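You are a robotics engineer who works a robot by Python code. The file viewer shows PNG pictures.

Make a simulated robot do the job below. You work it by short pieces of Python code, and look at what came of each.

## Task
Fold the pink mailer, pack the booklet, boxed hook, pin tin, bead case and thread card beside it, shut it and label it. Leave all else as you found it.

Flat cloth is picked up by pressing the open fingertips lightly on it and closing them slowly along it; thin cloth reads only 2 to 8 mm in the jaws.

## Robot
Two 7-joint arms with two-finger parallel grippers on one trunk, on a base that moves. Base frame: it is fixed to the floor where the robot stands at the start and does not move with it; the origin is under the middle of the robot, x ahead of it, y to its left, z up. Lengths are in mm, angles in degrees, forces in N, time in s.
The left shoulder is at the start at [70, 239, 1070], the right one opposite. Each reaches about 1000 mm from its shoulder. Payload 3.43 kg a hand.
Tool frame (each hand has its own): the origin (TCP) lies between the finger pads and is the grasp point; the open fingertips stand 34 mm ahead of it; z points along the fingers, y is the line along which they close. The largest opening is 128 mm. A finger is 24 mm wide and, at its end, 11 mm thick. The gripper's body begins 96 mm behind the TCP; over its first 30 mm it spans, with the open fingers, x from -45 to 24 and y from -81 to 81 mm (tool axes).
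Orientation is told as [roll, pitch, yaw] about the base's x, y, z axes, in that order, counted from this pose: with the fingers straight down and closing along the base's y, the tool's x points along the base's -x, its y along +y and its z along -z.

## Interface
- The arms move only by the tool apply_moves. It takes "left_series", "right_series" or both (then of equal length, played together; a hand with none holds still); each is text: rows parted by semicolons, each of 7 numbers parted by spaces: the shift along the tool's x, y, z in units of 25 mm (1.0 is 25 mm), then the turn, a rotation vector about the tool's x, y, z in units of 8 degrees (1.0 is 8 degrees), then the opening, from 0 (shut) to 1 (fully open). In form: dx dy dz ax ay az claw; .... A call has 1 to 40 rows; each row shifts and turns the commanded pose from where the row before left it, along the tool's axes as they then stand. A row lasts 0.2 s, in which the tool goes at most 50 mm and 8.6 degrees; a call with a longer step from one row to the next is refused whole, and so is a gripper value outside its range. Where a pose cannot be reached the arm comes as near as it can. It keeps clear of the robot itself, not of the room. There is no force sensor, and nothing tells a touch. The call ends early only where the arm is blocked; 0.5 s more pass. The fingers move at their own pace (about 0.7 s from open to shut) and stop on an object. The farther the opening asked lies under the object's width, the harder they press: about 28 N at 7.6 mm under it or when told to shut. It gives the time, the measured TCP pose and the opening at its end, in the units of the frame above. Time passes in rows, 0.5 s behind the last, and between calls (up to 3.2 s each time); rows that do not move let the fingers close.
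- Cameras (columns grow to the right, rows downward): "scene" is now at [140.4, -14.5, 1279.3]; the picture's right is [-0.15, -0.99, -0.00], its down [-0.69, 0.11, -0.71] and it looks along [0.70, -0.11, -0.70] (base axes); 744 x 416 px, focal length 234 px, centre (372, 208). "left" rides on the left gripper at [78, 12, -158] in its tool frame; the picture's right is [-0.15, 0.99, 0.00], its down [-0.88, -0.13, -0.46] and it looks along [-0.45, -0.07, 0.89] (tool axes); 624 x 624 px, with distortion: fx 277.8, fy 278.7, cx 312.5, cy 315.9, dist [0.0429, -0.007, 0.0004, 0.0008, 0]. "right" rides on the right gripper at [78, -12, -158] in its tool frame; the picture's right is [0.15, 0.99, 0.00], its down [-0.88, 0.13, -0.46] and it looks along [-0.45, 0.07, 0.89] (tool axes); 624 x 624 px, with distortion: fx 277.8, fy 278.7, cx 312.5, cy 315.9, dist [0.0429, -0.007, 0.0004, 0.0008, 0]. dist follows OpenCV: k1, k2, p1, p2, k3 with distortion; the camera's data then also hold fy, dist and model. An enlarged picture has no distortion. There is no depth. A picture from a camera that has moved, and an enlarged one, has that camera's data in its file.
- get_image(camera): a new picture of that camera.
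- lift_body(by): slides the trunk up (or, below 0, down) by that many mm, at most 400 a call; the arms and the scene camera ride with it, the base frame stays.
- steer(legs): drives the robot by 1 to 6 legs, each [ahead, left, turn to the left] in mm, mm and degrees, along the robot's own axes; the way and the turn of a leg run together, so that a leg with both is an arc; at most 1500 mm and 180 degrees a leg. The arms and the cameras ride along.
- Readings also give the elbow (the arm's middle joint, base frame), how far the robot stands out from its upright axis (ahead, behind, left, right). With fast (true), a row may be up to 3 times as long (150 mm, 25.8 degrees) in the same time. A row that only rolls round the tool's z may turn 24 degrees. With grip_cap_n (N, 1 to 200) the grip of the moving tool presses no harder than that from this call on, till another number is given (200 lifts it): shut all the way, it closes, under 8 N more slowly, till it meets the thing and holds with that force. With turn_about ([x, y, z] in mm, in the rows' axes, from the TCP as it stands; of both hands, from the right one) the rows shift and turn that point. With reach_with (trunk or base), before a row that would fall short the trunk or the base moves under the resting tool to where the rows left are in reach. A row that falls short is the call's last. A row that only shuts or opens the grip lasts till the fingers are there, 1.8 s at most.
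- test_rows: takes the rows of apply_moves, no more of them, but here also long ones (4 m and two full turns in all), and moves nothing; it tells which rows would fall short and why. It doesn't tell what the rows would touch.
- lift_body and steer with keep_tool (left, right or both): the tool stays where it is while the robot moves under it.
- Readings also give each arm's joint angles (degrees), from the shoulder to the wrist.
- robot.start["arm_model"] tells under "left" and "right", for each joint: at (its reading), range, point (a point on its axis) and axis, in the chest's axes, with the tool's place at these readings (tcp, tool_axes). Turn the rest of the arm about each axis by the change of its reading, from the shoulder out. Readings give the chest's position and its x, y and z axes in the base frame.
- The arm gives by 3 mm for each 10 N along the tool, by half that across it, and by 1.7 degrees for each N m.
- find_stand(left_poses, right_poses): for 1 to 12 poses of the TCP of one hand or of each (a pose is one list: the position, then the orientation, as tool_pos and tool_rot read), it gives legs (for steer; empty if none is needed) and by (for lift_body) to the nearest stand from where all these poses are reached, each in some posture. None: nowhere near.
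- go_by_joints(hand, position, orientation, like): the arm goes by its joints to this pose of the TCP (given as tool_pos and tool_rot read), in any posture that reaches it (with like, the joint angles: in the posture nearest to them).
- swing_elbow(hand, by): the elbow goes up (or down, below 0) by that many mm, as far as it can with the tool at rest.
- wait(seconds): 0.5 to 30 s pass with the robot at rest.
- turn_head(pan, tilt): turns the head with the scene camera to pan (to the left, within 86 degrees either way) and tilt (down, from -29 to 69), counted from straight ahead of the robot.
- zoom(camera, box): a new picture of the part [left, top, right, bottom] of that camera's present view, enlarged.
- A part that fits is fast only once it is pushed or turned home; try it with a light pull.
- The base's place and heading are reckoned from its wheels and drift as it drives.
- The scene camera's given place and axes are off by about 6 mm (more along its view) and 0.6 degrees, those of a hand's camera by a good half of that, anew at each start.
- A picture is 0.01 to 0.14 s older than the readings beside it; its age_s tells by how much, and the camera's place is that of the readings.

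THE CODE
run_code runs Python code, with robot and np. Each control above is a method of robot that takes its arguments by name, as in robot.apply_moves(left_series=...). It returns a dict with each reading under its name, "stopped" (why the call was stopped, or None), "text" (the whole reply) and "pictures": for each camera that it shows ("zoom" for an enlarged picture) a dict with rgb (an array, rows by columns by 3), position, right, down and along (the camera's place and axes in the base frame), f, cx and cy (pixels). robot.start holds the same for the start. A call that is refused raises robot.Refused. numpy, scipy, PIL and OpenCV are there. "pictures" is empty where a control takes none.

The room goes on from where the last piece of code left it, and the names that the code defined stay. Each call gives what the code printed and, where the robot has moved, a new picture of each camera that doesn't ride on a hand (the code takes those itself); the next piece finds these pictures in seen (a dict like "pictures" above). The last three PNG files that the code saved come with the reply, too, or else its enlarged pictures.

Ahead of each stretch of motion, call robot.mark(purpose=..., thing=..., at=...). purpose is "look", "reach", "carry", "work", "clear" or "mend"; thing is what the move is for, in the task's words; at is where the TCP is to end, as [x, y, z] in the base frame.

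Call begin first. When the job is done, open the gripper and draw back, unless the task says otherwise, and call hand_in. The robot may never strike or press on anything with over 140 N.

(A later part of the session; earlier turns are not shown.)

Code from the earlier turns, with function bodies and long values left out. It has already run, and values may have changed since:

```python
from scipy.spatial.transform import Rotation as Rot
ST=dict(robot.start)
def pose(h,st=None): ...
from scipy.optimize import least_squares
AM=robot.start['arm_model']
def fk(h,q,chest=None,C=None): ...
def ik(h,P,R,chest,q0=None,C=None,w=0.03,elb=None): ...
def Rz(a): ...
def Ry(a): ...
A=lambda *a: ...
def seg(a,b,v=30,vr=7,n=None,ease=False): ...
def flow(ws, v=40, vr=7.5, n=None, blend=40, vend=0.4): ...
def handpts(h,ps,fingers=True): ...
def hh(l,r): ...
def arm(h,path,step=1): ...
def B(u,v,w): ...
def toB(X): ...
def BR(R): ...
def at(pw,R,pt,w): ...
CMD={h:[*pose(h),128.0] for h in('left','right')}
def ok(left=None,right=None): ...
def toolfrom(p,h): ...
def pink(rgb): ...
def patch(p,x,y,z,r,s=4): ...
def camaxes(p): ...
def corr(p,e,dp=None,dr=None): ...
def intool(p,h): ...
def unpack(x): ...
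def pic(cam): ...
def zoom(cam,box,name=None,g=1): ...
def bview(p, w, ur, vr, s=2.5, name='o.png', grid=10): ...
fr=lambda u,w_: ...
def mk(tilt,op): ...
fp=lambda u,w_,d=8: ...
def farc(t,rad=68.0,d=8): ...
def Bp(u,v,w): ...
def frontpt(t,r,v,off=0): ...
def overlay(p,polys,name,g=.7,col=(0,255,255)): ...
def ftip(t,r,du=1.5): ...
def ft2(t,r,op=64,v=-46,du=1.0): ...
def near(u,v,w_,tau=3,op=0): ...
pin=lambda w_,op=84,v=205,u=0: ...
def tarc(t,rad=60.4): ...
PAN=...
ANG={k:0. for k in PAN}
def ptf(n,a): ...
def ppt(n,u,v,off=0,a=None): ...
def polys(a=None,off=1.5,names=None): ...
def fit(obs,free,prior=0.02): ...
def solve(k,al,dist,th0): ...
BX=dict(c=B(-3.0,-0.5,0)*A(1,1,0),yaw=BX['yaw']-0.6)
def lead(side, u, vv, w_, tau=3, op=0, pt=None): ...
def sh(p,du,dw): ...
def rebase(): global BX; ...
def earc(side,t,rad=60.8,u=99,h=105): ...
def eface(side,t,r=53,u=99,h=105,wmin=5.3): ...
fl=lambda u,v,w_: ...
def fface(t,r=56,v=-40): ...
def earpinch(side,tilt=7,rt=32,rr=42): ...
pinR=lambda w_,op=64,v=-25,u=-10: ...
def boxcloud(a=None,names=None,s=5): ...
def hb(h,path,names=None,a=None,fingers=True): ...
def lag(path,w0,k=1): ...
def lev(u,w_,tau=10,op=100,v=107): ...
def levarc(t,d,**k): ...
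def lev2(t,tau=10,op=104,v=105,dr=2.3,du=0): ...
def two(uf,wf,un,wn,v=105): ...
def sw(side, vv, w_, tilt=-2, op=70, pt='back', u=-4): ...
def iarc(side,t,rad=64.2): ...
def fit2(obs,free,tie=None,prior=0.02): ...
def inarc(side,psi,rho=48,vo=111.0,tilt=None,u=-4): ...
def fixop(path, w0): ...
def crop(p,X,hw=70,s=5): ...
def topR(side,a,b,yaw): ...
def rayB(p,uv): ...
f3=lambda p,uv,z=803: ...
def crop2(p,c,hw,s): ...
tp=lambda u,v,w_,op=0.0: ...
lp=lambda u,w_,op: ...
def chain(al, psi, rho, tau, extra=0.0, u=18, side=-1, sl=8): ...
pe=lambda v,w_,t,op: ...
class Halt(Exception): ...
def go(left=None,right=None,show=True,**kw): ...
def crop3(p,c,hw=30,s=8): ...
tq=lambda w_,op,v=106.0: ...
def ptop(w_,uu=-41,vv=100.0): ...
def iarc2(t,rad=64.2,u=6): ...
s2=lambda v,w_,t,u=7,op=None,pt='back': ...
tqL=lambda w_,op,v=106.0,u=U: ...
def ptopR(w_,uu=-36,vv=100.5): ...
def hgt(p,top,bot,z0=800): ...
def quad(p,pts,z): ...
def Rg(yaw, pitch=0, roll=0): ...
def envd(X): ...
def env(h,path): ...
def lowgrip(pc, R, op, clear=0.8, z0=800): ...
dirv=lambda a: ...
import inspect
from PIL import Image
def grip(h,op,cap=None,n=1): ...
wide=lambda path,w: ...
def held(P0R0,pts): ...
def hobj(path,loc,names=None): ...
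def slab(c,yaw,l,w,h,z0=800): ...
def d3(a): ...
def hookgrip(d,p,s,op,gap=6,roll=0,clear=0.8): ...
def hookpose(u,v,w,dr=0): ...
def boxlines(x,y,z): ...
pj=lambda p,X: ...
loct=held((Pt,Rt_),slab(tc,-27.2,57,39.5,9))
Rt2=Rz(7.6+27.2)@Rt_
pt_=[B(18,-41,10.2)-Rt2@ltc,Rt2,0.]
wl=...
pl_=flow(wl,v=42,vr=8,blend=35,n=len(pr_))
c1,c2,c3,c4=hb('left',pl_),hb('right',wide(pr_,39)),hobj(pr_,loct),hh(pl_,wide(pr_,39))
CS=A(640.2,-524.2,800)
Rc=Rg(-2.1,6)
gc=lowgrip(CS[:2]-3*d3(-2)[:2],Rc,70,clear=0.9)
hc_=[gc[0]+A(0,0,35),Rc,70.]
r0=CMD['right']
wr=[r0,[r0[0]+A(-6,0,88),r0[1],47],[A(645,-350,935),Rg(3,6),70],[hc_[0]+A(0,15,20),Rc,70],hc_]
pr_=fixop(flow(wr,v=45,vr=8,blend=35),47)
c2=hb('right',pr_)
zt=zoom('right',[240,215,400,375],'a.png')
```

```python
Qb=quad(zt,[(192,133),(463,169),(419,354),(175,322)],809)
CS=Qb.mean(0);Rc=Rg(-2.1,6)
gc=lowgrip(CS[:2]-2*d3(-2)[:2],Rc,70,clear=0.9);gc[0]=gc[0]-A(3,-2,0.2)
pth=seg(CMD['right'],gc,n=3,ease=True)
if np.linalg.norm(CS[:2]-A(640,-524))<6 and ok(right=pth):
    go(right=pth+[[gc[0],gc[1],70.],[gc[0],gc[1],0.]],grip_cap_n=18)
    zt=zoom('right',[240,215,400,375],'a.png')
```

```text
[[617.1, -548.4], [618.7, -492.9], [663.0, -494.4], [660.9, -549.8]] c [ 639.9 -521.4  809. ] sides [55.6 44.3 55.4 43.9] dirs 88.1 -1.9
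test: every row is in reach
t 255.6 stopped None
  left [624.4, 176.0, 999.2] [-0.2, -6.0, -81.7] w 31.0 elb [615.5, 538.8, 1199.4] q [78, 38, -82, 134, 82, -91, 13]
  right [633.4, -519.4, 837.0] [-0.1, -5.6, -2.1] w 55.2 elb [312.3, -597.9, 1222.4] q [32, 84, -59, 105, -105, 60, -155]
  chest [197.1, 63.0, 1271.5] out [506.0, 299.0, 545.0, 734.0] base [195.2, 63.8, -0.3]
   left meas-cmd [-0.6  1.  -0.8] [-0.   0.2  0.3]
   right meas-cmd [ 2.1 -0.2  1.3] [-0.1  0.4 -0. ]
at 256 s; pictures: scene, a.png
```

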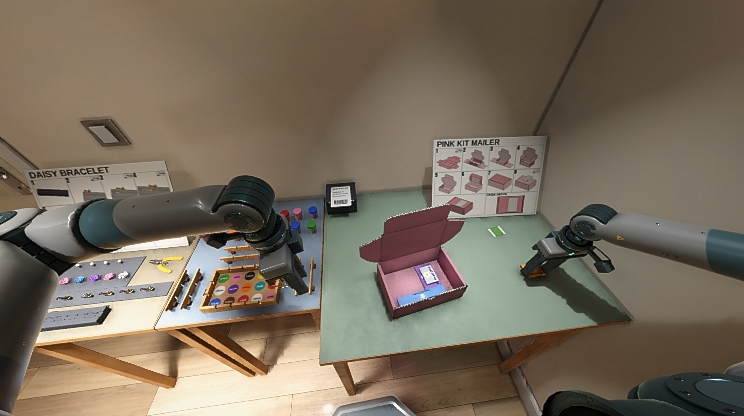

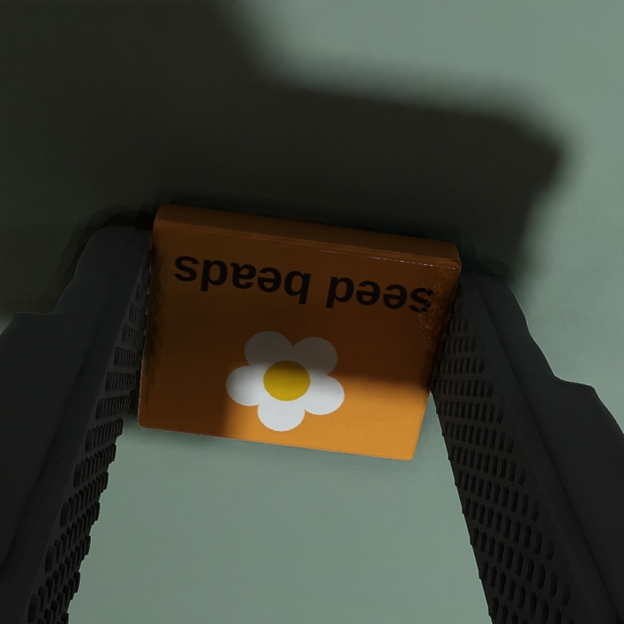

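```python
Qb=quad(zt,[(154,219),(462,263),(413,461),(137,425)],809)
tc=Qb.mean(0);Pt,Rt_=pose('right');locc=held((Pt,Rt_),slab(tc,-2,44,55.5,9));ltc=held((Pt,Rt_),[A(tc[0],tc[1],800)])[0]
Rt2=Rz(7.6+2)@Rt_;pc2=[B(17,37,3.3)-Rt2@ltc,Rt2,0.]
print(toB(pc2[0]),{k:hb('right',[[pc2[0],pc2[1],64]],[k])[0] for k in('front','lid','iL','dL','tuck')})
r0=CMD['right']
wr=[r0,[r0[0]+A(0,4,35),r0[1],0],[A(635,-370,938),Rg(2,6),0],[pc2[0]+A(-6,-6,100),Rt2,0],[pc2[0]+A(-2,0,25),Rt2,0],pc2]
pr_=flow(wr,v=45,vr=8,blend=35,vend=0.25)
c2,c3,c4=hb('right',wide(pr_,55)),hobj(pr_,locc),hh(None,wide(pr_,55));print(len(pr_),c2,c3,c4,[round(p[0][2]) for p in pr_],sep='\n')
robot.mark(purpose='carry',thing='bead case',at=[float(x) for x in pc2[0]])
if c4.min()>60 and c2[:-2].min()>=12 and c3[:-2].min()>=12 and ok(right=pr_):
    go(right=pr_)
    zt=zoom('right',[120,150,480,450],'a.png');zb_=zoom('scene',[370,230,480,320],'b.png')
```

```text
[[617.1, -548.1], [619.5, -492.8], [663.8, -494.2], [661.3, -549.8]] c [ 640.4 -521.2  809. ] sides [55.4 44.3 55.6 44.3] dirs 87.5 -2.1
[ 9.9 38.6 40.3] {'front': np.float64(62.0), 'lid': np.float64(27.0), 'iL': np.float64(14.0), 'dL': np.float64(27.0), 'tuck': np.float64(23.0)}
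15
[164. 156. 125. 101.  93.  65.  34.  33.  32.  44.  39.  32.  24.  15.   4.]
[232. 224. 187. 148. 111.  75.  40.  29.  30.  48.  46.  41.  36.  13.   2.]
[580. 568. 529. 488. 448. 407. 365. 323. 281. 240. 199. 178. 181. 180. 181.]
[846, 871, 891, 909, 927, 937, 939, 939, 939, 940, 939, 920, 879, 851, 840]
test: every row is in reach
t 259.1 stopped None
  left [625.3, 176.9, 999.3] [-0.2, -6.0, -81.7] w 31.0 elb [616.8, 535.1, 1200.8] q [78, 38, -82, 134, 81, -91, 13]
  right [657.1, -103.5, 839.1] [0.0, -5.4, 7.4] w 55.2 elb [530.6, -427.6, 1056.8] q [50, 40, -75, 124, -127, 94, -110]
  chest [197.4, 63.8, 1274.0] out [506.0, 299.0, 546.0, 569.0] base [195.2, 63.8, -0.3]
   left meas-cmd [ 0.3  1.9 -0.7] [-0.   0.2  0.3]
   right meas-cmd [ 1.   0.8 -1.2] [ 0.1  0.2 -0.1]
at 259 s; pictures: scene, a.png, b.png
```

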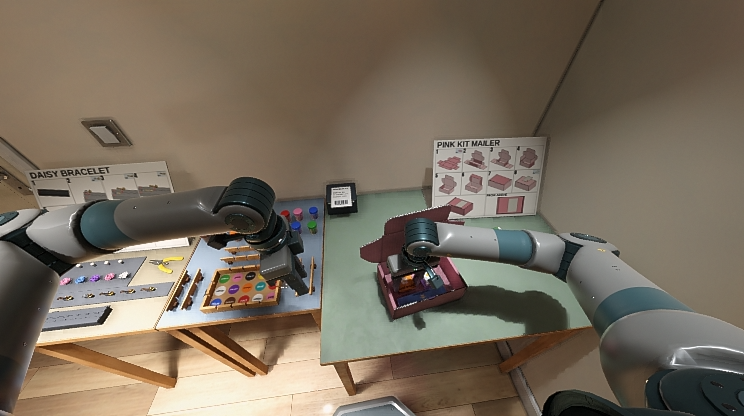

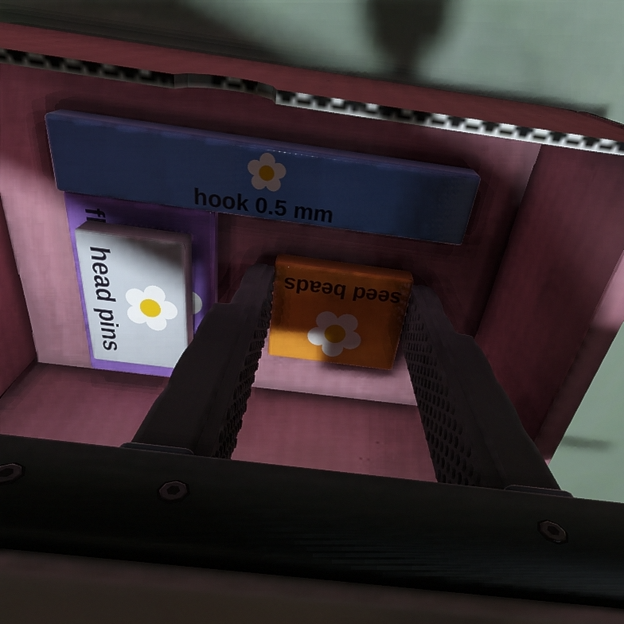

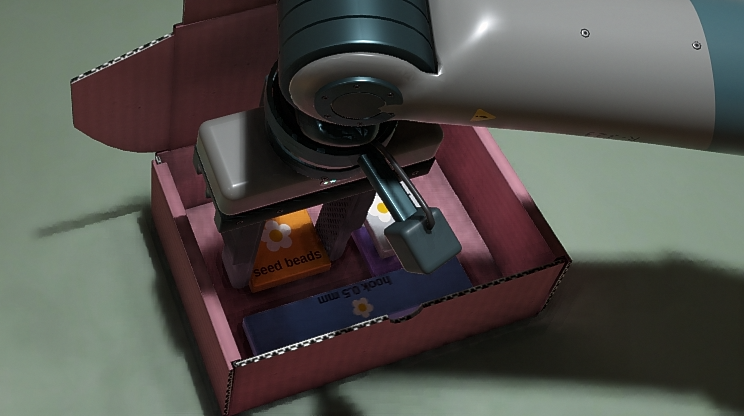

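```python
robot.mark(purpose='clear',thing='bead case',at=[float(x) for x in pc2[0]+A(0,0,90)])
grip('right',62.5)
CD=A(811.6,-497,800);Rk=Rg(-82.4,3)
gk=lowgrip(CD[:2],Rk,52,clear=0.3);hk_=[gk[0]+A(0,0,30),Rk,52.]
r0=CMD['right']
wr=[r0,[r0[0]+A(-6,-3,94),r0[1],62.5],[A(650,-345,935),Rg(-25,6),58],[A(770,-478,900),Rg(-75,4),52],hk_]
pr_=fixop(flow(wr,v=46,vr=8.3,blend=45),62.5)
for p in pr_[-6:]: p[2]=52.
c2=hb('right',pr_);E=env('right',pr_+[gk]);print(len(pr_),c2,E,[round(p[2]) for p in pr_]);arm('right',pr_+[gk],3)
robot.mark(purpose='reach',thing='thread card',at=[float(x) for x in gk[0]])
if c2.min()>=12 and E['board']>20 and ok(right=pr_+[gk]):
    go(right=pr_)
    zt=zoom('right',[250,215,380,345],'a.png');zb_=zoom('scene',[470,210,530,250],'b.png')
```

```text
t 259.7 stopped None
  left [625.5, 176.8, 999.1] [-0.2, -6.0, -81.7] w 31.0 elb [616.8, 535.1, 1200.8] q [78, 38, -82, 134, 81, -91, 13]
  right [657.0, -103.5, 837.2] [-0.1, -5.4, 7.4] w 62.3 elb [531.0, -427.1, 1055.0] q [50, 40, -75, 124, -127, 94, -110]
  chest [197.7, 63.6, 1273.8] out [506.0, 299.0, 546.0, 569.0] base [195.2, 63.8, -0.3]
   left meas-cmd [ 0.5  1.8 -0.9] [-0.   0.2  0.3]
   right meas-cmd [ 0.9  0.8 -3.1] [-0.   0.2 -0.1]
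17 [ 16.  22.  32.  32.  30.  29.  27.  40.  57.  54.  48.  65.  97.  88.  92.  97. 100.] {'rwall': 156, 'bwall': 206, 'table': 0, 'board': 33, 'disp': 330, 'label': 300} [62, 62, 62, 62, 62, 62, 59, 59, 59, 59, 56, 52, 52, 52, 52, 52, 52]
   0 [ 655. -105.  858.] [51, 40, -74, 125, -125, 96, -110] 0.0 [ 536. -430. 1064.]
   3 [ 650. -151.  934.] [56, 47, -68, 132, -115, 101, -104] 0.0 [ 528. -470. 1110.]
   6 [ 650. -281.  935.] [52, 65, -63, 130, -112, 92, -103] 0.0 [ 434. -552. 1160.]
   9 [ 679. -377.  927.] [51, 72, -61, 118, -110, 86, -99] 0.0 [ 396. -573. 1184.]
   12 [ 735. -439.  910.] [52, 68, -60, 101, -109, 87, -90] 0.0 [ 418. -562. 1172.]
   15 [ 799. -490.  876.] [54, 60, -59, 79, -110, 86, -85] 0.0 [ 465. -532. 1147.]
   17 [ 811. -495.  835.] [52, 56, -60, 72, -111, 82, -86] 0.0 [ 478. -517. 1129.]
test: every row is in reach
t 263.7 stopped None
  left [625.5, 175.2, 999.6] [-0.3, -6.0, -81.9] w 31.0 elb [616.8, 535.1, 1200.8] q [78, 38, -82, 134, 81, -91, 13]
  right [814.5, -494.3, 864.9] [-0.2, -2.9, -82.2] w 52.0 elb [470.4, -522.0, 1138.4] q [53, 57, -57, 75, -111, 86, -85]
  chest [198.0, 62.5, 1272.6] out [691.0, 299.0, 545.0, 666.0] base [195.2, 63.8, -0.3]
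   left meas-cmd [ 0.5  0.2 -0.4] [-0.   0.3  0.1]
   right meas-cmd [3.1 0.9 0.1] [0.1 0.2 0.2]
at 264 s; pictures: scene, a.png, b.png
```

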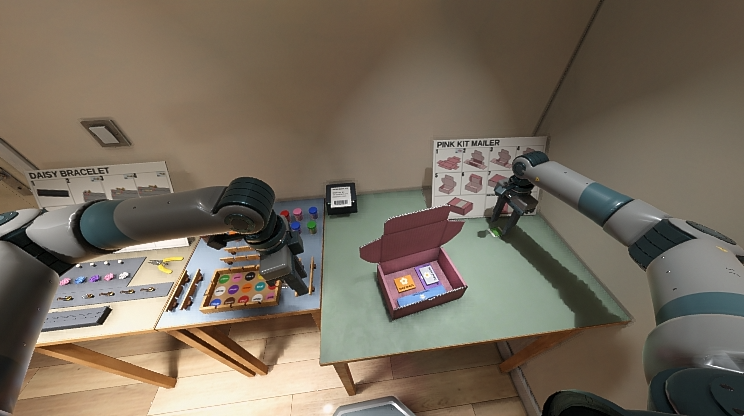

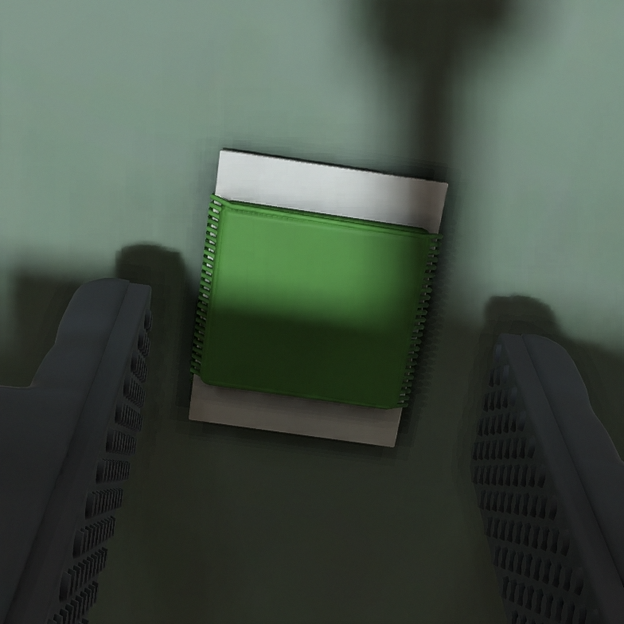

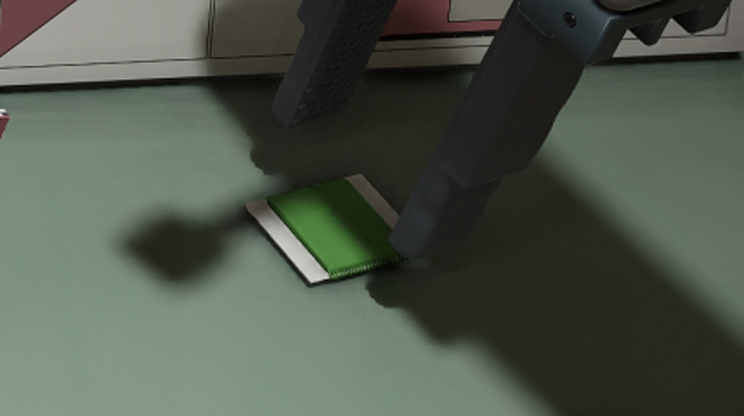

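```python
Qc=quad(zt,[(221,149),(448,183),(395,447),(189,419)],802.5)
CD=Qc.mean(0);Rk=Rg(-82.6,2.5)
gk=lowgrip(CD[:2],Rk,52,clear=-0.5);gk[0]=gk[0]-A(2.2,0.7,0)
pth=seg(CMD['right'],gk,n=3,ease=True)
if np.linalg.norm(CD[:2]-A(811.6,-497))<6 and ok(right=pth):
    go(right=pth)
    zt=zoom('right',[250,215,380,345],'a.png');zb_=zoom('scene',[470,210,530,250],'b.png')
    P,R=pose('right');print('tips',[(P+R@A(x,y,34))[2].round(1) for x in(-11,11) for y in(-30,30)])
```

```text
[[791.6, -474.9], [829.0, -470.1], [835.6, -519.6], [798.0, -524.5]] c [ 813.6 -497.3  802.5] sides [37.7 49.9 38.  50. ] dirs 7.4 -82.5
test: every row is in reach
t 264.7 stopped None
  left [625.1, 175.4, 999.7] [-0.3, -6.0, -81.9] w 31.0 elb [616.8, 535.1, 1200.8] q [78, 38, -82, 134, 81, -91, 13]
  right [812.0, -496.6, 834.4] [0.0, -2.5, -82.7] w 51.7 elb [475.9, -519.9, 1126.0] q [51, 56, -57, 72, -112, 83, -86]
  chest [196.5, 63.5, 1273.7] out [689.0, 299.0, 545.0, 661.0] base [195.2, 63.8, -0.3]
   left meas-cmd [ 0.1  0.4 -0.3] [-0.   0.3  0.1]
   right meas-cmd [ 0.8 -0.1  0.5] [ 0.   0.  -0.1]
tips [np.float64(800.9), np.float64(800.9), np.float64(800.0), np.float64(800.0)]
at 265 s; pictures: scene, a.png, b.png
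```

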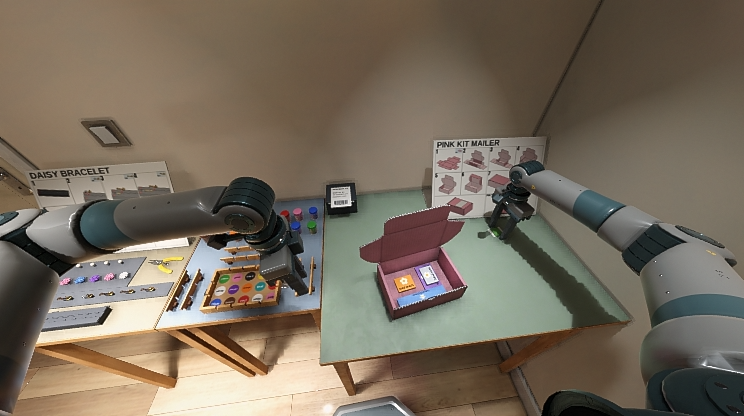

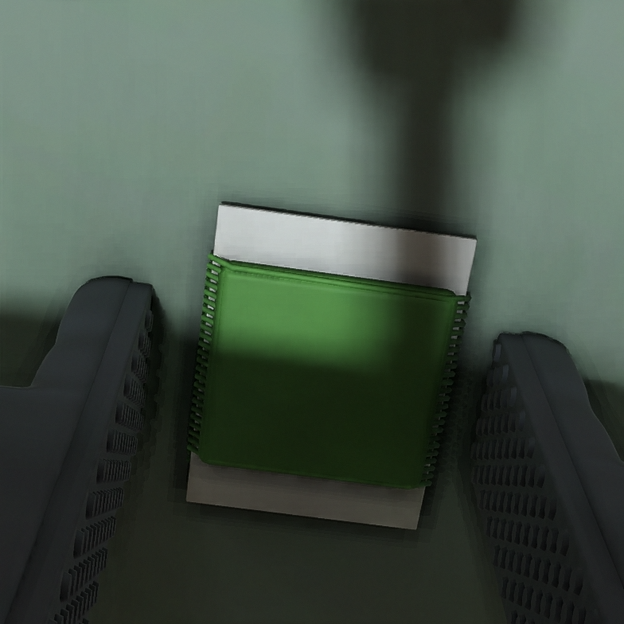

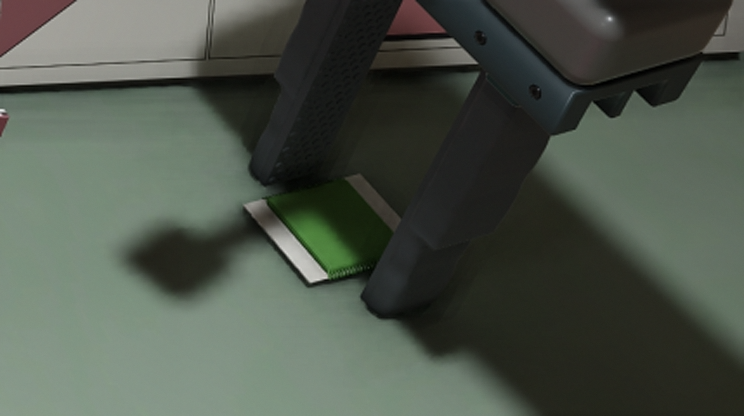

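```python
grip('right',0,12)
zt=zoom('right',[250,215,380,345],'a.png');zb_=zoom('scene',[470,210,530,250],'b.png')
```

```text
t 265.8 stopped None
  left [625.6, 175.4, 999.4] [-0.4, -6.0, -81.7] w 31.0 elb [616.8, 535.1, 1200.8] q [78, 38, -82, 134, 81, -91, 13]
  right [812.2, -496.3, 834.4] [0.0, -2.3, -82.8] w 37.3 elb [475.9, -519.9, 1126.0] q [51, 56, -57, 72, -112, 83, -86]
  chest [196.8, 63.6, 1273.5] out [689.0, 299.0, 545.0, 661.0] base [195.2, 63.8, -0.3]
   left meas-cmd [ 0.6  0.4 -0.6] [-0.1  0.4  0.3]
   right meas-cmd [1.  0.2 0.5] [ 0.2  0.  -0.2]
at 266 s; pictures: scene, a.png, b.png
```

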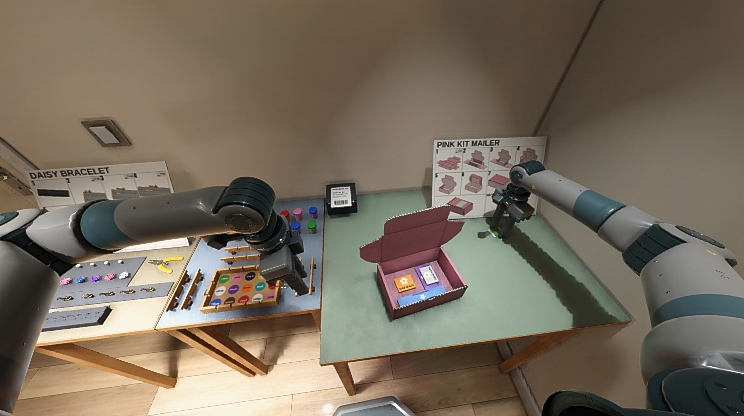

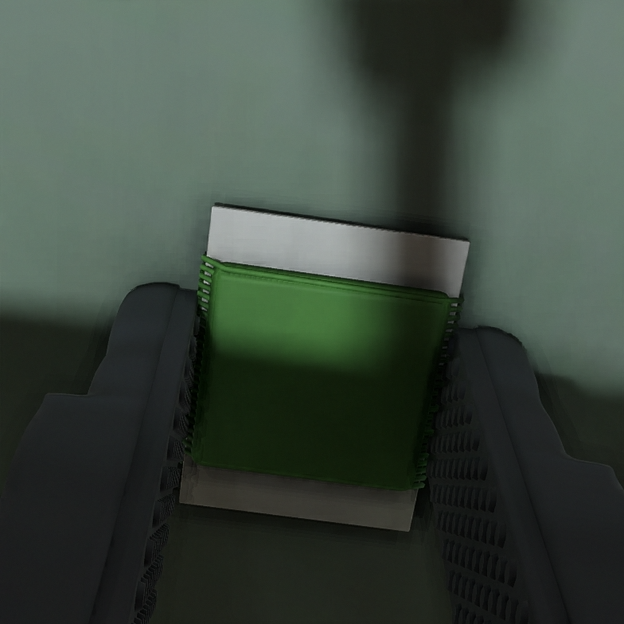

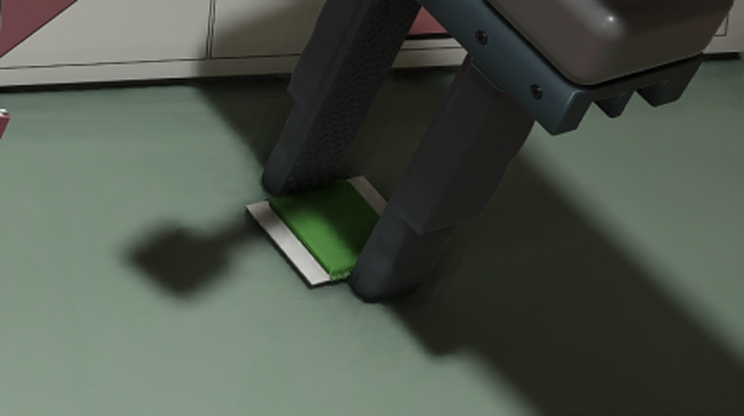

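```python
Pt,Rt_=pose('right');tc=A(812.3,-497.6,800);lock=held((Pt,Rt_),slab(tc,-82.6,50,38,5));ltc=held((Pt,Rt_),[tc])[0]
Rt2=Rg(7.6,5);pk=[B(16,37,14.2)-Rt2@ltc,Rt2,0.]
print(toB(pk[0]),{k:hb('right',[[pk[0],pk[1],46]],[k])[0] for k in('front','lid','iL','dL','tuck')})
r0=CMD['right'];up=[r0[0]+A(-2,0,20),r0[1],0.]
wr=[up,[A(765,-475,897),Rg(-72,4),0],[A(650,-350,935),Rg(-25,6),0],[pk[0]+A(-8,-6,88),Rt2,0],[pk[0]+A(-2,0,22),Rt2,0],pk]
pr_=flow(wr,v=45,vr=8.3,blend=40,vend=0.25)
c2,c3,c4=hb('right',wide(pr_,38)),hobj(pr_,lock),hh(None,wide(pr_,38));print(len(pr_),c2,c3,c4,[round(p[0][2]) for p in pr_],sep='\n')
robot.mark(purpose='carry',thing='thread card',at=[float(x) for x in pk[0]])
if c4.min()>60 and c2[:-2].min()>=12 and c3[:-2].min()>=12 and ok(right=[up]+pr_):
    go(right=seg(r0,up,n=2),show=False)
    z1=zoom('right',[250,215,380,345],'c.png')
    d=np.abs(z1['rgb'][330:440,230:400].astype(float)-zt['rgb'][330:440,230:400]).mean();gch=z1['rgb'][300:440,230:420].reshape(-1,3).mean(0)
    print('width',ST['right_gripper_width'],d,gch)
    if abs(ST['right_gripper_width']-37.3)<1.2:
        go(right=pr_)
        zt=zoom('right',[120,150,480,450],'a.png');zb_=zoom('scene',[370,230,480,320],'b.png')
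```

```text
[13.1 37.1 48.5] {'front': np.float64(66.0), 'lid': np.float64(23.0), 'iL': np.float64(25.0), 'dL': np.float64(23.0), 'tuck': np.float64(19.0)}
17
[97. 91. 87. 96. 68. 49. 55. 58. 43. 28. 28. 29. 31. 30. 25. 23. 12.]
[210. 191. 161. 136. 116. 103.  98.  80.  51.  27.  28.  42.  45.  41.  36.  22.  12.]
[536. 520. 497. 475. 456. 440. 426. 409. 374. 332. 291. 250. 210. 182. 181. 182. 182.]
[861, 880, 899, 906, 913, 919, 926, 932, 935, 935, 936, 936, 936, 925, 888, 859, 849]
test: every row is in reach
width 37.2 3.5802317290552583 [31.  52.2 24.7]
t 270.8 stopped None
  left [626.2, 175.9, 999.0] [-0.4, -6.0, -81.7] w 31.0 elb [616.8, 535.1, 1200.8] q [78, 37, -82, 134, 82, -91, 13]
  right [660.8, -102.5, 849.1] [0.3, -4.5, 7.4] w 37.2 elb [541.4, -428.0, 1059.8] q [51, 40, -74, 124, -124, 95, -110]
  chest [197.7, 64.7, 1269.3] out [507.0, 299.0, 546.0, 568.0] base [195.2, 63.8, -0.3]
   left meas-cmd [ 1.2  0.9 -1. ] [-0.1  0.4  0.3]
   right meas-cmd [1.4 2.9 0.6] [ 0.2  0.5 -0.2]
at 271 s; pictures: scene, c.png, a.png, b.png
```

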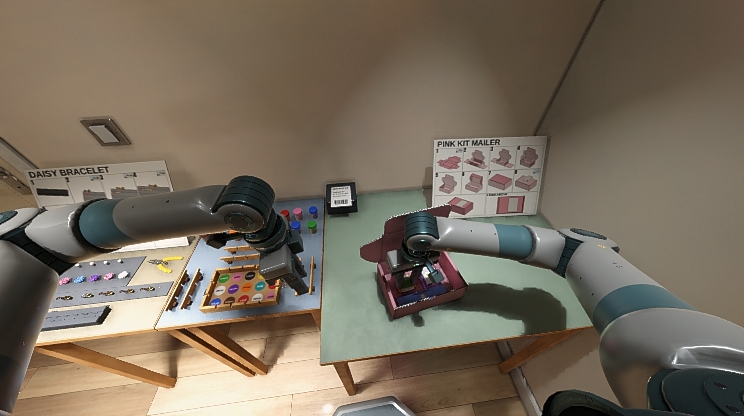

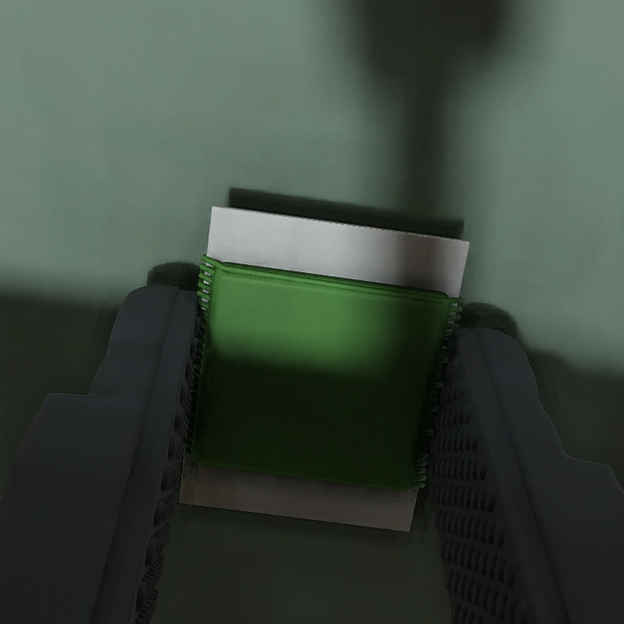

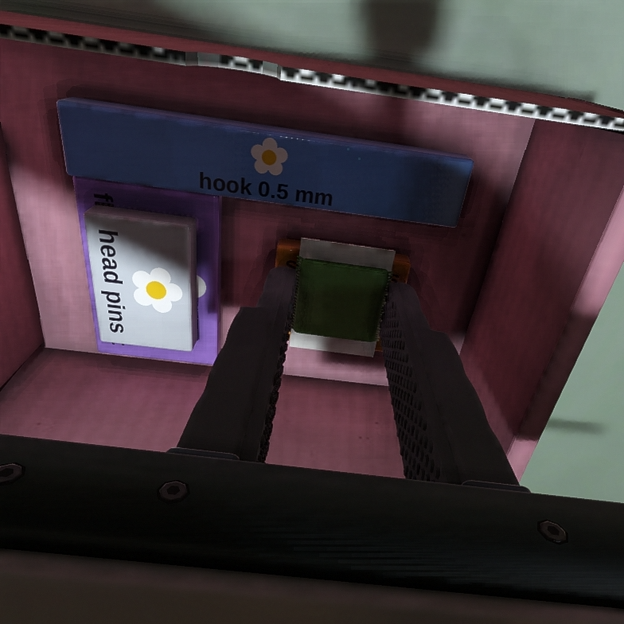

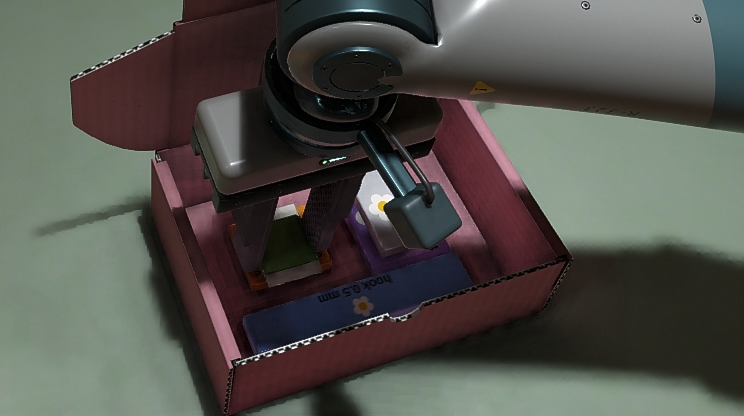

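```python
robot.mark(purpose='clear',thing='thread card',at=[float(x) for x in pk[0]+A(0,0,110)])
grip('right',45)
zt=zoom('right',[120,150,480,450],'a.png')
for k in('back','lid','tuck','dL','dR','front','iL','oL','sL'): print(k,PAN[k])
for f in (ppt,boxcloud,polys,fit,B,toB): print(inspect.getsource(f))
print(BR)
```

```text
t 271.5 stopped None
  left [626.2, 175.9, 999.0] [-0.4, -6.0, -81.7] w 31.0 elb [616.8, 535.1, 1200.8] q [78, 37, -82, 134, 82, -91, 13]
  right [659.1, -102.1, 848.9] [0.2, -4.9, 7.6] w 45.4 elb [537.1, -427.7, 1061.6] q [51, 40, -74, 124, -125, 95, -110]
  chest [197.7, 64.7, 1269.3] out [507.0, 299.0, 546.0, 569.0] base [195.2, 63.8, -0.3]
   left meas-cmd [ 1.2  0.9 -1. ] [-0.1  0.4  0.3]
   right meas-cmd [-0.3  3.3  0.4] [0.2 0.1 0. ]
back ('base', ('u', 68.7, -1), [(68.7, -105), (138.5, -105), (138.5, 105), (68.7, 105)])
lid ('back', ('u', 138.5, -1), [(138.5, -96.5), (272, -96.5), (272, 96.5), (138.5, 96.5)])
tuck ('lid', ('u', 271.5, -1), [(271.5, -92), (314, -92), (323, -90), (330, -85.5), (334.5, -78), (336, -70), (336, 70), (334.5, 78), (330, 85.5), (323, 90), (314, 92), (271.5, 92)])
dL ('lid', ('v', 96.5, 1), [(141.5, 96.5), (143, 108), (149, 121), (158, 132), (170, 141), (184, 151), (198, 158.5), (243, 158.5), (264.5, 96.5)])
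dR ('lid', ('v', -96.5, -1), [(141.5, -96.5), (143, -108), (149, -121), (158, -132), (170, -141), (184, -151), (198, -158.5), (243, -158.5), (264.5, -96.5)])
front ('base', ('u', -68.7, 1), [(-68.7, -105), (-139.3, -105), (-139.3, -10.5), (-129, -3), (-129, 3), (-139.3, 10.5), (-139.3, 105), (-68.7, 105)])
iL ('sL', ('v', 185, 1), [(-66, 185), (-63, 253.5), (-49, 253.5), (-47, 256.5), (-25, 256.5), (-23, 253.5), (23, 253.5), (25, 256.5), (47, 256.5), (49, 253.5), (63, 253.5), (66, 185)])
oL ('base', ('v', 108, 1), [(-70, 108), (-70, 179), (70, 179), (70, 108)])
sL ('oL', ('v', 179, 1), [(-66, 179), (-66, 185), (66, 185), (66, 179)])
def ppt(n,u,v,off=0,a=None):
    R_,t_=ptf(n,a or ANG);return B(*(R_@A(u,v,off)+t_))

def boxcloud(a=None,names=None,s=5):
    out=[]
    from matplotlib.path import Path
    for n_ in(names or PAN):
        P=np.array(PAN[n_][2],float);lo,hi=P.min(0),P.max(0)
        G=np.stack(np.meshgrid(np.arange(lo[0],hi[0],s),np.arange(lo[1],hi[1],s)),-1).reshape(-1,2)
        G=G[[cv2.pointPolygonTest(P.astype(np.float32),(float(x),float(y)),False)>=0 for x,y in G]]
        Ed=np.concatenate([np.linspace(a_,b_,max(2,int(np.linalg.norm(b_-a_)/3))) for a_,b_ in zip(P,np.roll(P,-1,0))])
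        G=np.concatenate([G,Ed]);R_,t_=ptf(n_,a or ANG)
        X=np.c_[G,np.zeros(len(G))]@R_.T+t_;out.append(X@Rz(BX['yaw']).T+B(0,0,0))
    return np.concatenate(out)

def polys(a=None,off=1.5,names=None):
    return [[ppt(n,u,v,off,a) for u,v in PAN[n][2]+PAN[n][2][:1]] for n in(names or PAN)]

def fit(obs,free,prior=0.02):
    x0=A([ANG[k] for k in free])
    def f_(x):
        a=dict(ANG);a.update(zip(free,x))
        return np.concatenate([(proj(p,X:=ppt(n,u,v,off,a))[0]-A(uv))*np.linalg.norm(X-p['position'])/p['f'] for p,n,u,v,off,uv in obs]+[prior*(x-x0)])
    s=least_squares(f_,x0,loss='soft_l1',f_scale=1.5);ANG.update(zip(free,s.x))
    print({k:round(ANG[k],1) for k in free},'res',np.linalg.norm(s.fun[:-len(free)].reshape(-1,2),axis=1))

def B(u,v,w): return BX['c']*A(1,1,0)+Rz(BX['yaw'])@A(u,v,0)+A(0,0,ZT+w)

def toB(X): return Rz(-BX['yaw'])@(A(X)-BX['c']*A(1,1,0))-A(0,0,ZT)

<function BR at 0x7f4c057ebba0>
at 271 s; pictures: scene, a.png
```

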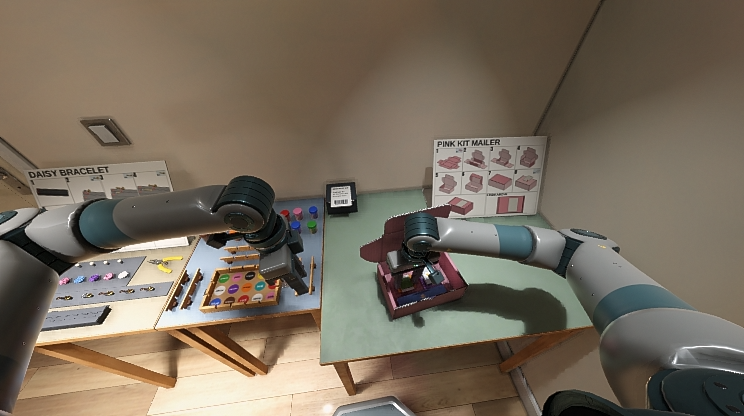

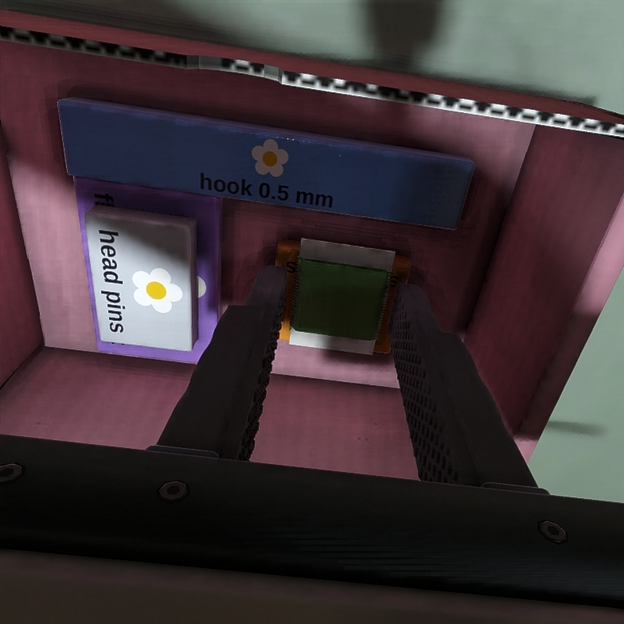

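```python
print(robot.start.get('text','')[:1500])
def flaphand(h,a,rt=88,dc=30,op=0.,back=0):
    n='dL' if h=='left' else 'dR';s=1 if h=='left' else -1
    R_,t_=ptf(n,a);Rl=np.array([[0,1,0],[0,0,-1],[-1,0,0]],float).T
    R=Rz(BX['yaw'])@R_@Rl
    return at(ppt(n,138.5+rt+back,s*(96.5+dc),0,a),R,(0,0,34),op)
def st(**k): a=dict(ANG);a.update(k);return a
print(AM['right']['range'])
seq=[st(dL=f,dR=f) for f in(0,30,60,95)]+[st(dL=95,dR=95,lid=l) for l in(20,35,50,60)]
for dz,dx,dy in((0,0,0),(110,0,0),(150,0,0),(0,-110,40),(60,-60,30)):
    print('---',dz,dx,dy)
    for h in('left','right'):
        q=np.array(ST[h+'_joint angles']);ch=A(ST['chest position'])+A(dx,dy,dz);C=A(ST['chest axes']).T;out=[]
        if h=='right': q=A(55,60,-60,100,-110,90,-40)
        for a in seq:
            g=flaphand(h,a);q,e,el=ik(h,g[0],g[1],ch,q,C);out.append((q.round().astype(int).tolist(),round(e,1),el.round().astype(int).tolist()))
        for i in(0,3,5,7): print(h,i,*out[i])
print([hh([flaphand('left',a,op=3)],[flaphand('right',a,op=3)])[0] for a in seq])
```

```text
time_s: 0.0
left_tool_pos: [636.8, 79.6, 982.0]
left_tool_rot: [0.1, 0.1, 0.1]
left_gripper_width: 128.2
left_joint angles: [89.1, 18.9, -64.3, 87.1, 87.5, -115.3, 67.5]
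left_elbow: [485.8, 350.1, 1078.7]
right_tool_pos: [438.2, -283.7, 930.2]
right_tool_rot: [0.0, 0.1, 0.0]
right_gripper_width: 128.0
right_joint angles: [75.3, 53.9, -51.8, 132.0, -78.6, 115.1, -102.3]
right_elbow: [336.8, -569.1, 1020.9]
trunk travel left (down, up): [-550.0, 390.0]
robot x, y, heading: [2.2, -1.6, 0.0]
stands out: [689.0, 299.0, 432.0, 653.0]
chest position: [5.1, -1.7, 1070.1]
chest axes: [[1.0, 0.0, -0.0042], [0.0, 1.0, 0.001], [0.0042, -0.001, 1.0]]
head pan, tilt: [-8.8, 44.3]
[[-66.0, 170.0], [-23.0, 147.0], [-147.0, 147.0], [2.0, 144.0], [-164.0, 164.0], [-115.0, 115.0], [-172.0, 172.0]]
--- 0 0 0
left 0 [81, 8, -86, 102, 81, -95, 11] 0.0 [689, 327, 1207]
left 3 [75, 2, -80, 101, 75, -102, 109] 0.0 [681, 286, 1166]
left 5 [75, -6, -96, 118, 51, -112, 131] 0.0 [672, 228, 1157]
left 7 [83, -23, -125, 116, 45, -115, 159] 3.6 [642, 111, 1204]
right 0 [63, 55, -60, 114, -102, 101, -44] 0.0 [510, -508, 1162]
right 3 [57, 52, -54, 121, -104, 106, 57] 0.0 [510, -497, 1134]
right 5 [36, 67, -51, 144, -136, 83, 66] 8.0 [392, -558, 1127]
right 7 [-24, 34, 2, 144, -164, 59, 26] 18.4 [145, -411, 932]
--- 110 0 0
left 0 [73, 7, -92, 98, 71, -88, 9] 0.0 [673, 327, 1250]
left 3 [61, 2, -80, 97, 60, -102, 102] 0.0 [642, 287, 1177]
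left 5 [58, -3, -98, 111, 31, -110, 121] 0.0 [624, 250, 1151]
left 7 [65, -18, -130, 104, 26, -115, 149] 0.0 [615, 144, 1190]
right 0 [54, 53, -65, 109, -112, 91, -47] 0.0 [494, -502, 1227]
right 3 [44, 50, -53, 116, -117, 100, 51] 0.0 [479, -486, 1180]
right 5 [21, 62, -52, 136, -153, 74, 64] 0.0 [358, -543, 1181]
right 7 [-29, 20, 3, 132, -164, 47, 9] 0.0 [98, -319, 1010]
--- 150 0 0
left 0 [70, 7, -94, 95, 67, -86, 7] 0.0 [665, 324, 1267]
left 3 [57, 2, -80, 94, 55, -100, 99] 0.0 [626, 286, 1189]
left 5 [53, -2, -99, 107, 25, -108, 117] 0.0 [602, 257, 1158]
left 7 [41, -6, -111, 99, -10, -115, 118] 0.0 [530, 229, 1091]
right 0 [51, 52, -66, 107, -115, 87, -48] 0.0 [490, -497, 1251]
right 3 [39, 49, -53, 114, -121, 97, 49] 0.0 [468, -479, 1199]
right 5 [16, 60, -51, 132, -157, 70, 62] 0.0 [345, -533, 1199]
right 7 [-29, 18, 2, 126, -164, 41, 6] 0.0 [94, -308, 1048]
--- 0 -110 40
left 0 [83, -1, -86, 74, 80, -92, -8] 0.0 [579, 306, 1220]
left 3 [79, -5, -80, 74, 74, -97, 90] 0.0 [571, 274, 1192]
left 5 [77, -6, -93, 98, 49, -101, 115] 0.0 [565, 265, 1173]
left 7 [73, -14, -112, 101, 26, -111, 130] 0.0 [542, 214, 1141]
right 0 [68, 47, -62, 89, -106, 100, -61] 0.0 [446, -431, 1170]
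right 3 [61, 46, -52, 98, -109, 106, 39] 0.0 [437, -427, 1136]
right 5 [41, 63, -47, 126, -130, 79, 51] 0.0 [311, -504, 1119]
right 7 [-4, 54, -16, 132, -164, 56, 48] 0.1 [167, -477, 1011]
--- 60 -60 30
left 0 [78, 3, -89, 85, 76, -89, 0] 0.0 [624, 320, 1239]
left 3 [70, -2, -80, 85, 68, -98, 96] 0.0 [608, 283, 1191]
left 5 [68, -6, -96, 103, 41, -105, 118] 0.0 [595, 259, 1168]
left 7 [64, -14, -116, 101, 18, -115, 131] 0.0 [564, 204, 1135]
right 0 [61, 51, -63, 99, -108, 95, -56] 0.0 [461, -462, 1202]
right 3 [52, 49, -53, 107, -112, 102, 44] 0.0 [450, -453, 1164]
right 5 [31, 64, -49, 131, -140, 74, 57] 0.0 [325, -520, 1163]
right 7 [-19, 36, -2, 132, -164, 53, 26] 0.0 [121, -392, 989]
[np.float64(83.0), np.float64(73.0), np.float64(50.0), np.float64(22.0), np.float64(22.0), np.float64(22.0), np.float64(22.0), np.float64(22.0)]
at 271 s; pictures: none, as the robot has not moved
```

```python
def ikm(h,P,R,chest,q0,C,w=0.01):
    rg=np.array(AM[h]['range'],float);q0=np.array(q0,float)
    def f(q):
        t,Rr,pts=fk(h,q,chest,C)
        m=np.minimum(q-rg[:,0],rg[:,1]-q)
        return np.concatenate([t-P,Rot.from_matrix(Rr.T@R).as_rotvec()*300,w*(q-q0),0.04*np.maximum(0,25-m),[0.02*max(0,-590-pts[3,1])]])
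    s=least_squares(f,np.clip(q0,rg[:,0]+1e-3,rg[:,1]-1e-3),bounds=(rg[:,0],rg[:,1]))
    q=s.x;m=np.minimum(q-rg[:,0],rg[:,1]-q);return q,np.linalg.norm(s.fun[:6]),fk(h,q,chest,C)[2][3],m
C=A(ST['chest axes']).T
seq=[st(dL=f,dR=f) for f in(0,45,95)]+[st(dL=95,dR=95,lid=l) for l in(20,35,48,58)]
for dx,dy,dz in((0,0,180),(-130,0,0),(-130,40,0),(-130,40,80),(-130,-0,120),(-180,0,0),(-180,40,60),(-130,80,40),(-130,40,-80)):
    s=''
    for h in('left','right'):
        q=A(55,60,-60,100,-110,90,-40) if h=='right' else A(80,8,-86,100,80,-95,10);ch=A(ST['chest position'])+A(dx,dy,dz);mm=[]
        for a in seq:
            g=flaphand(h,a);q,e,el,m=ikm(h,g[0],g[1],ch,q,C);mm.append(round(m.min()) if e<1 else -1)
        s+=f' {h} {mm} {q.round().astype(int).tolist()} {el.round().astype(int).tolist()}'
    print((dx,dy,dz),s)
```

```text
(0, 0, 180)  left [30, 25, 23, 23, 17, 11, 6] [33, -3, -104, 96, -18, -109, 110] [491, 246, 1089] right [31, 27, 24, 22, 4, 0, 13] [-25, 0, 16, 122, -151, 49, -23] [108, -185, 1049]
(-130, 0, 0)  left [24, 25, 23, 24, 21, 16, 11] [86, -12, -121, 106, 39, -100, 142] [544, 183, 1226] right [22, 24, 24, 33, 20, 11, 0] [7, 49, -24, 132, -164, 65, 47] [194, -491, 987]
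(-130, 40, 0)  left [21, 21, 18, 19, 16, 12, 7] [83, -16, -118, 99, 38, -101, 137] [533, 199, 1207] right [22, 24, 24, 34, 21, 14, 5] [2, 52, -17, 130, -159, 60, 44] [170, -467, 1002]
(-130, 40, 80)  left [21, 20, 17, 18, 17, 13, 11] [67, -12, -115, 92, 21, -102, 128] [507, 223, 1175] right [24, 24, 24, 36, 26, 8, 6] [-7, 32, -3, 121, -158, 56, 18] [120, -358, 984]
(-130, 0, 120)  left [26, 25, 22, 24, 22, 18, 14] [62, -7, -116, 93, 14, -101, 127] [501, 223, 1181] right [26, 24, 24, 34, 21, 2, 2] [-8, 19, -1, 118, -162, 56, 7] [110, -311, 983]
(-180, 0, 0)  left [23, 23, 20, 23, 22, 19, 15] [83, -8, -117, 100, 33, -97, 132] [499, 214, 1203] right [22, 24, 24, 34, 29, 15, 1] [21, 53, -38, 125, -163, 61, 55] [200, -507, 1025]
(-180, 40, 60)  left [16, 17, 13, 17, 17, 15, 13] [67, -10, -109, 88, 19, -98, 120] [464, 239, 1158] right [24, 24, 24, 35, 32, 13, 5] [4, 41, -16, 117, -159, 55, 31] [135, -411, 1006]
(-130, 80, 40)  left [15, 15, 11, 13, 11, 8, 5] [71, -18, -113, 89, 27, -102, 127] [507, 225, 1169] right [23, 24, 24, 37, 26, 13, 10] [-6, 47, -7, 123, -154, 53, 31] [131, -405, 1013]
(-130, 40, -80)  left [21, 21, 18, 19, 16, 11, 6] [96, -17, -116, 105, 50, -99, 140] [534, 191, 1220] right [19, 23, 25, 34, 19, 11, 4] [48, 75, -67, 136, -160, 57, 75] [242, -541, 1105]
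at 271 s; pictures: none, as the robot has not moved
```

```python
def flaphand(h,a,rt=87,dc=43,op=0.,back=0,lean=12):
    n='dL' if h=='left' else 'dR';s=1 if h=='left' else -1
    R_,t_=ptf(n,a);Rl=np.array([[0,1,0],[0,0,-1],[-1,0,0]],float).T
    R=Rz(BX['yaw'])@R_@Rl@Ry(s*lean)
    return at(ppt(n,138.5+rt,s*(96.5+dc),0,a),R,(0,0,34+back),op)
seq=[st(dL=f,dR=f) for f in(0,20,40,60,80,95)]+[st(dL=95,dR=95,lid=l) for l in(20,35,48,57)]
for h in('left','right'):
    print(h,toB(flaphand(h,seq[0])[0]).round(),toB(flaphand(h,seq[5])[0]).round(),toB(flaphand(h,seq[-1])[0]).round())
    print('  lid/tuck',[hb(h,[flaphand(h,a,op=3)],['lid','tuck'],a)[0] for a in seq])
    print('  walls',[hb(h,[flaphand(h,a,op=12)],['sL','sR','oL','oR','iL','iR','front'],a)[0] for a in seq])
print([hh([flaphand('left',a,op=3)],[flaphand('right',a,op=3)])[0] for a in seq])
for dx,dy,dz in((-130,0,0),(-130,20,0),(-150,20,0),(-110,20,0)):
    s=''
    for h in('left','right'):
        q=A(55,60,-60,100,-110,90,-40) if h=='right' else A(80,8,-86,100,80,-95,10);ch=A(ST['chest position'])+A(dx,dy,dz);mm=[]
        for a in seq:
            g=flaphand(h,a);q,e,el,m=ikm(h,g[0],g[1],ch,q,C);mm.append(round(m.min()) if e<1 else -1)
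        s+=f' {h} {mm} {q.round().astype(int).tolist()} {el.round().astype(int).tolist()}'
    print((dx,dy,dz),s)
```

```text
left [ 71. 132. 191.] [ 35.  93. 190.] [-42.  93. 117.]
  lid/tuck [np.float64(8.0), np.float64(8.0), np.float64(8.0), np.float64(8.0), np.float64(9.0), np.float64(11.0), np.float64(11.0), np.float64(11.0), np.float64(11.0), np.float64(11.0)]
  walls [np.float64(85.0), np.float64(83.0), np.float64(82.0), np.float64(82.0), np.float64(82.0), np.float64(82.0), np.float64(70.0), np.float64(48.0), np.float64(26.0), np.float64(9.0)]
right [  71. -132.  191.] [ 35. -93. 190.] [-42. -93. 117.]
  lid/tuck [np.float64(16.0), np.float64(17.0), np.float64(18.0), np.float64(16.0), np.float64(13.0), np.float64(11.0), np.float64(11.0), np.float64(11.0), np.float64(11.0), np.float64(11.0)]
  walls [np.float64(85.0), np.float64(83.0), np.float64(82.0), np.float64(82.0), np.float64(82.0), np.float64(82.0), np.float64(70.0), np.float64(48.0), np.float64(26.0), np.float64(9.0)]
[np.float64(24.0), np.float64(20.0), np.float64(35.0), np.float64(30.0), np.float64(28.0), np.float64(25.0), np.float64(25.0), np.float64(25.0), np.float64(25.0), np.float64(25.0)]
(-130, 0, 0)  left [20, 20, 20, 21, 21, 22, 24, 23, 20, 17] [84, -6, -112, 106, 44, -94, 132] [553, 226, 1213] right [20, 23, 24, 25, 25, 27, 37, 26, 17, 11] [60, 66, -86, 130, -153, 61, 76] [308, -553, 1170]
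(-130, 20, 0)  left [17, 17, 17, 18, 19, 19, 22, 21, 18, 15] [83, -8, -111, 103, 44, -95, 131] [548, 231, 1205] right [20, 23, 24, 24, 25, 26, 37, 27, 18, 12] [60, 69, -86, 129, -152, 58, 74] [293, -542, 1179]
(-150, 20, 0)  left [16, 15, 15, 16, 17, 17, 21, 21, 19, 16] [81, -7, -109, 100, 43, -94, 127] [529, 240, 1196] right [21, 23, 24, 24, 25, 26, 38, 31, 22, 14] [62, 67, -88, 126, -150, 56, 73] [286, -537, 1180]
(-110, 20, 0)  left [19, 18, 19, 19, 20, 20, 22, 21, 17, 13] [84, -10, -113, 105, 46, -95, 134] [567, 221, 1213] right [20, 23, 24, 25, 25, 27, 37, 23, 15, 10] [57, 70, -85, 132, -154, 59, 75] [301, -547, 1178]
at 271 s; pictures: none, as the robot has not moved
```

```python
a0=st(dv=2)
hl=flaphand('left',a0,op=30,back=52,lean=5);hr=flaphand('right',a0,op=30,back=52,lean=5)
print(toB(hl[0]),toB(hr[0]),hh([hl],[hr]))
l0,r0=CMD['left'],CMD['right']
wr=[r0,[r0[0]+A(-8,-2,85),r0[1],45],[B(-20,-70,205),Rg(-35,8),38],[B(10,-140,250),Rg(-78,6),30],hr]
wl=[l0,[B(40,190,245),Rg(-82,0),30],hl]
pr_=fixop(flow(wr,v=42,vr=8.3,blend=45),45)
pl_=flow(wl,v=42,vr=8,blend=45,n=9);pl_=[l0]*(len(pr_)-len(pl_))+wide(pl_,31.)
for p in pr_[-5:]:p[2]=30.
c1,c2,c4=hb('left',pl_),hb('right',pr_),hh(pl_,pr_);print(len(pr_),c1,c2,c4,[round(p[2]) for p in pr_],sep='\n')
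ok(pl_+[flaphand('left',a0,op=30)]+[flaphand('left',st(dL=f,dR=f),op=3) for f in(20,40,60,80,95)],pr_+[flaphand('right',a0,op=30)]+[flaphand('right',st(dL=f,dR=f),op=3) for f in(20,40,60,80,95)])
arm('right',pr_,4)
```

```text
[ 69.7 134.  243.6] [  69.  -130.   243.6] [61.]
16
[149. 149. 149. 149. 149. 149. 149. 139. 118.  94.  71.  51.  38.  31.  26.  26.]
[24. 26. 29. 27. 24. 22. 28. 37. 45. 48. 42. 43. 44. 33. 22. 24.]
[182. 178. 178. 186. 201. 219. 239. 247. 231. 205. 182. 156. 133. 104.  75.  61.]
[45, 45, 45, 45, 45, 41, 41, 41, 37, 37, 37, 30, 30, 30, 30, 30]
test: every row is in reach
   0 [ 658. -106.  865.] [52, 41, -73, 125, -123, 97, -110] 0.0 [ 540. -431. 1067.]
   4 [ 647. -149.  961.] [59, 46, -66, 134, -111, 105, -92] 0.0 [ 541. -463. 1116.]
   8 [ 646. -224. 1011.] [61, 55, -59, 135, -104, 109, -67] 0.0 [ 506. -508. 1154.]
   12 [ 675. -273. 1044.] [64, 57, -55, 126, -99, 113, -45] 0.0 [ 496. -522. 1175.]
   15 [ 737. -264. 1044.] [66, 52, -55, 115, -102, 112, -41] 0.0 [ 529. -495. 1169.]
at 271 s; pictures: scene
```

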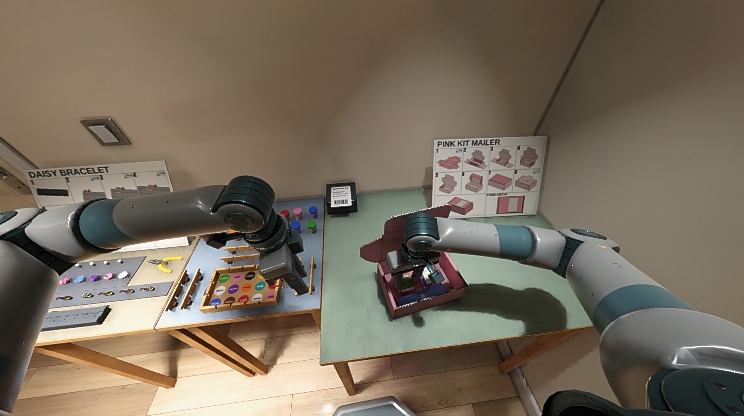

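```python
robot.mark(purpose='reach',thing='pink mailer dust flaps',at=[float(x) for x in hr[0]])
go(pl_,pr_)
zb_=zoom('scene',[345,180,495,320],'b.png')
pl=pic('left'); Image.fromarray(pl['rgb']).save('l.png')
pr=pic('right'); Image.fromarray(pr['rgb']).save('r.png')
```

```text
t 275.3 stopped None
  left [706.0, -2.2, 1043.8] [1.6, 4.8, -82.5] w 31.0 elb [691.5, 316.7, 1248.2] q [87, 6, -85, 102, 87, -101, 13]
  right [740.4, -262.8, 1042.3] [1.3, -5.0, -83.2] w 30.3 elb [525.4, -509.4, 1216.7] q [76, 55, -70, 116, -98, 104, -39]
  chest [198.6, 61.2, 1271.0] out [612.0, 299.0, 316.0, 653.0] base [195.2, 63.8, -0.3]
   left meas-cmd [ 3.3 -0.4  0.2] [-0.2  0.  -0. ]
   right meas-cmd [ 3.4  0.8 -1.3] [-0.1  0.4  0.3]
at 275 s; pictures: scene, b.png, l.png, r.png
```

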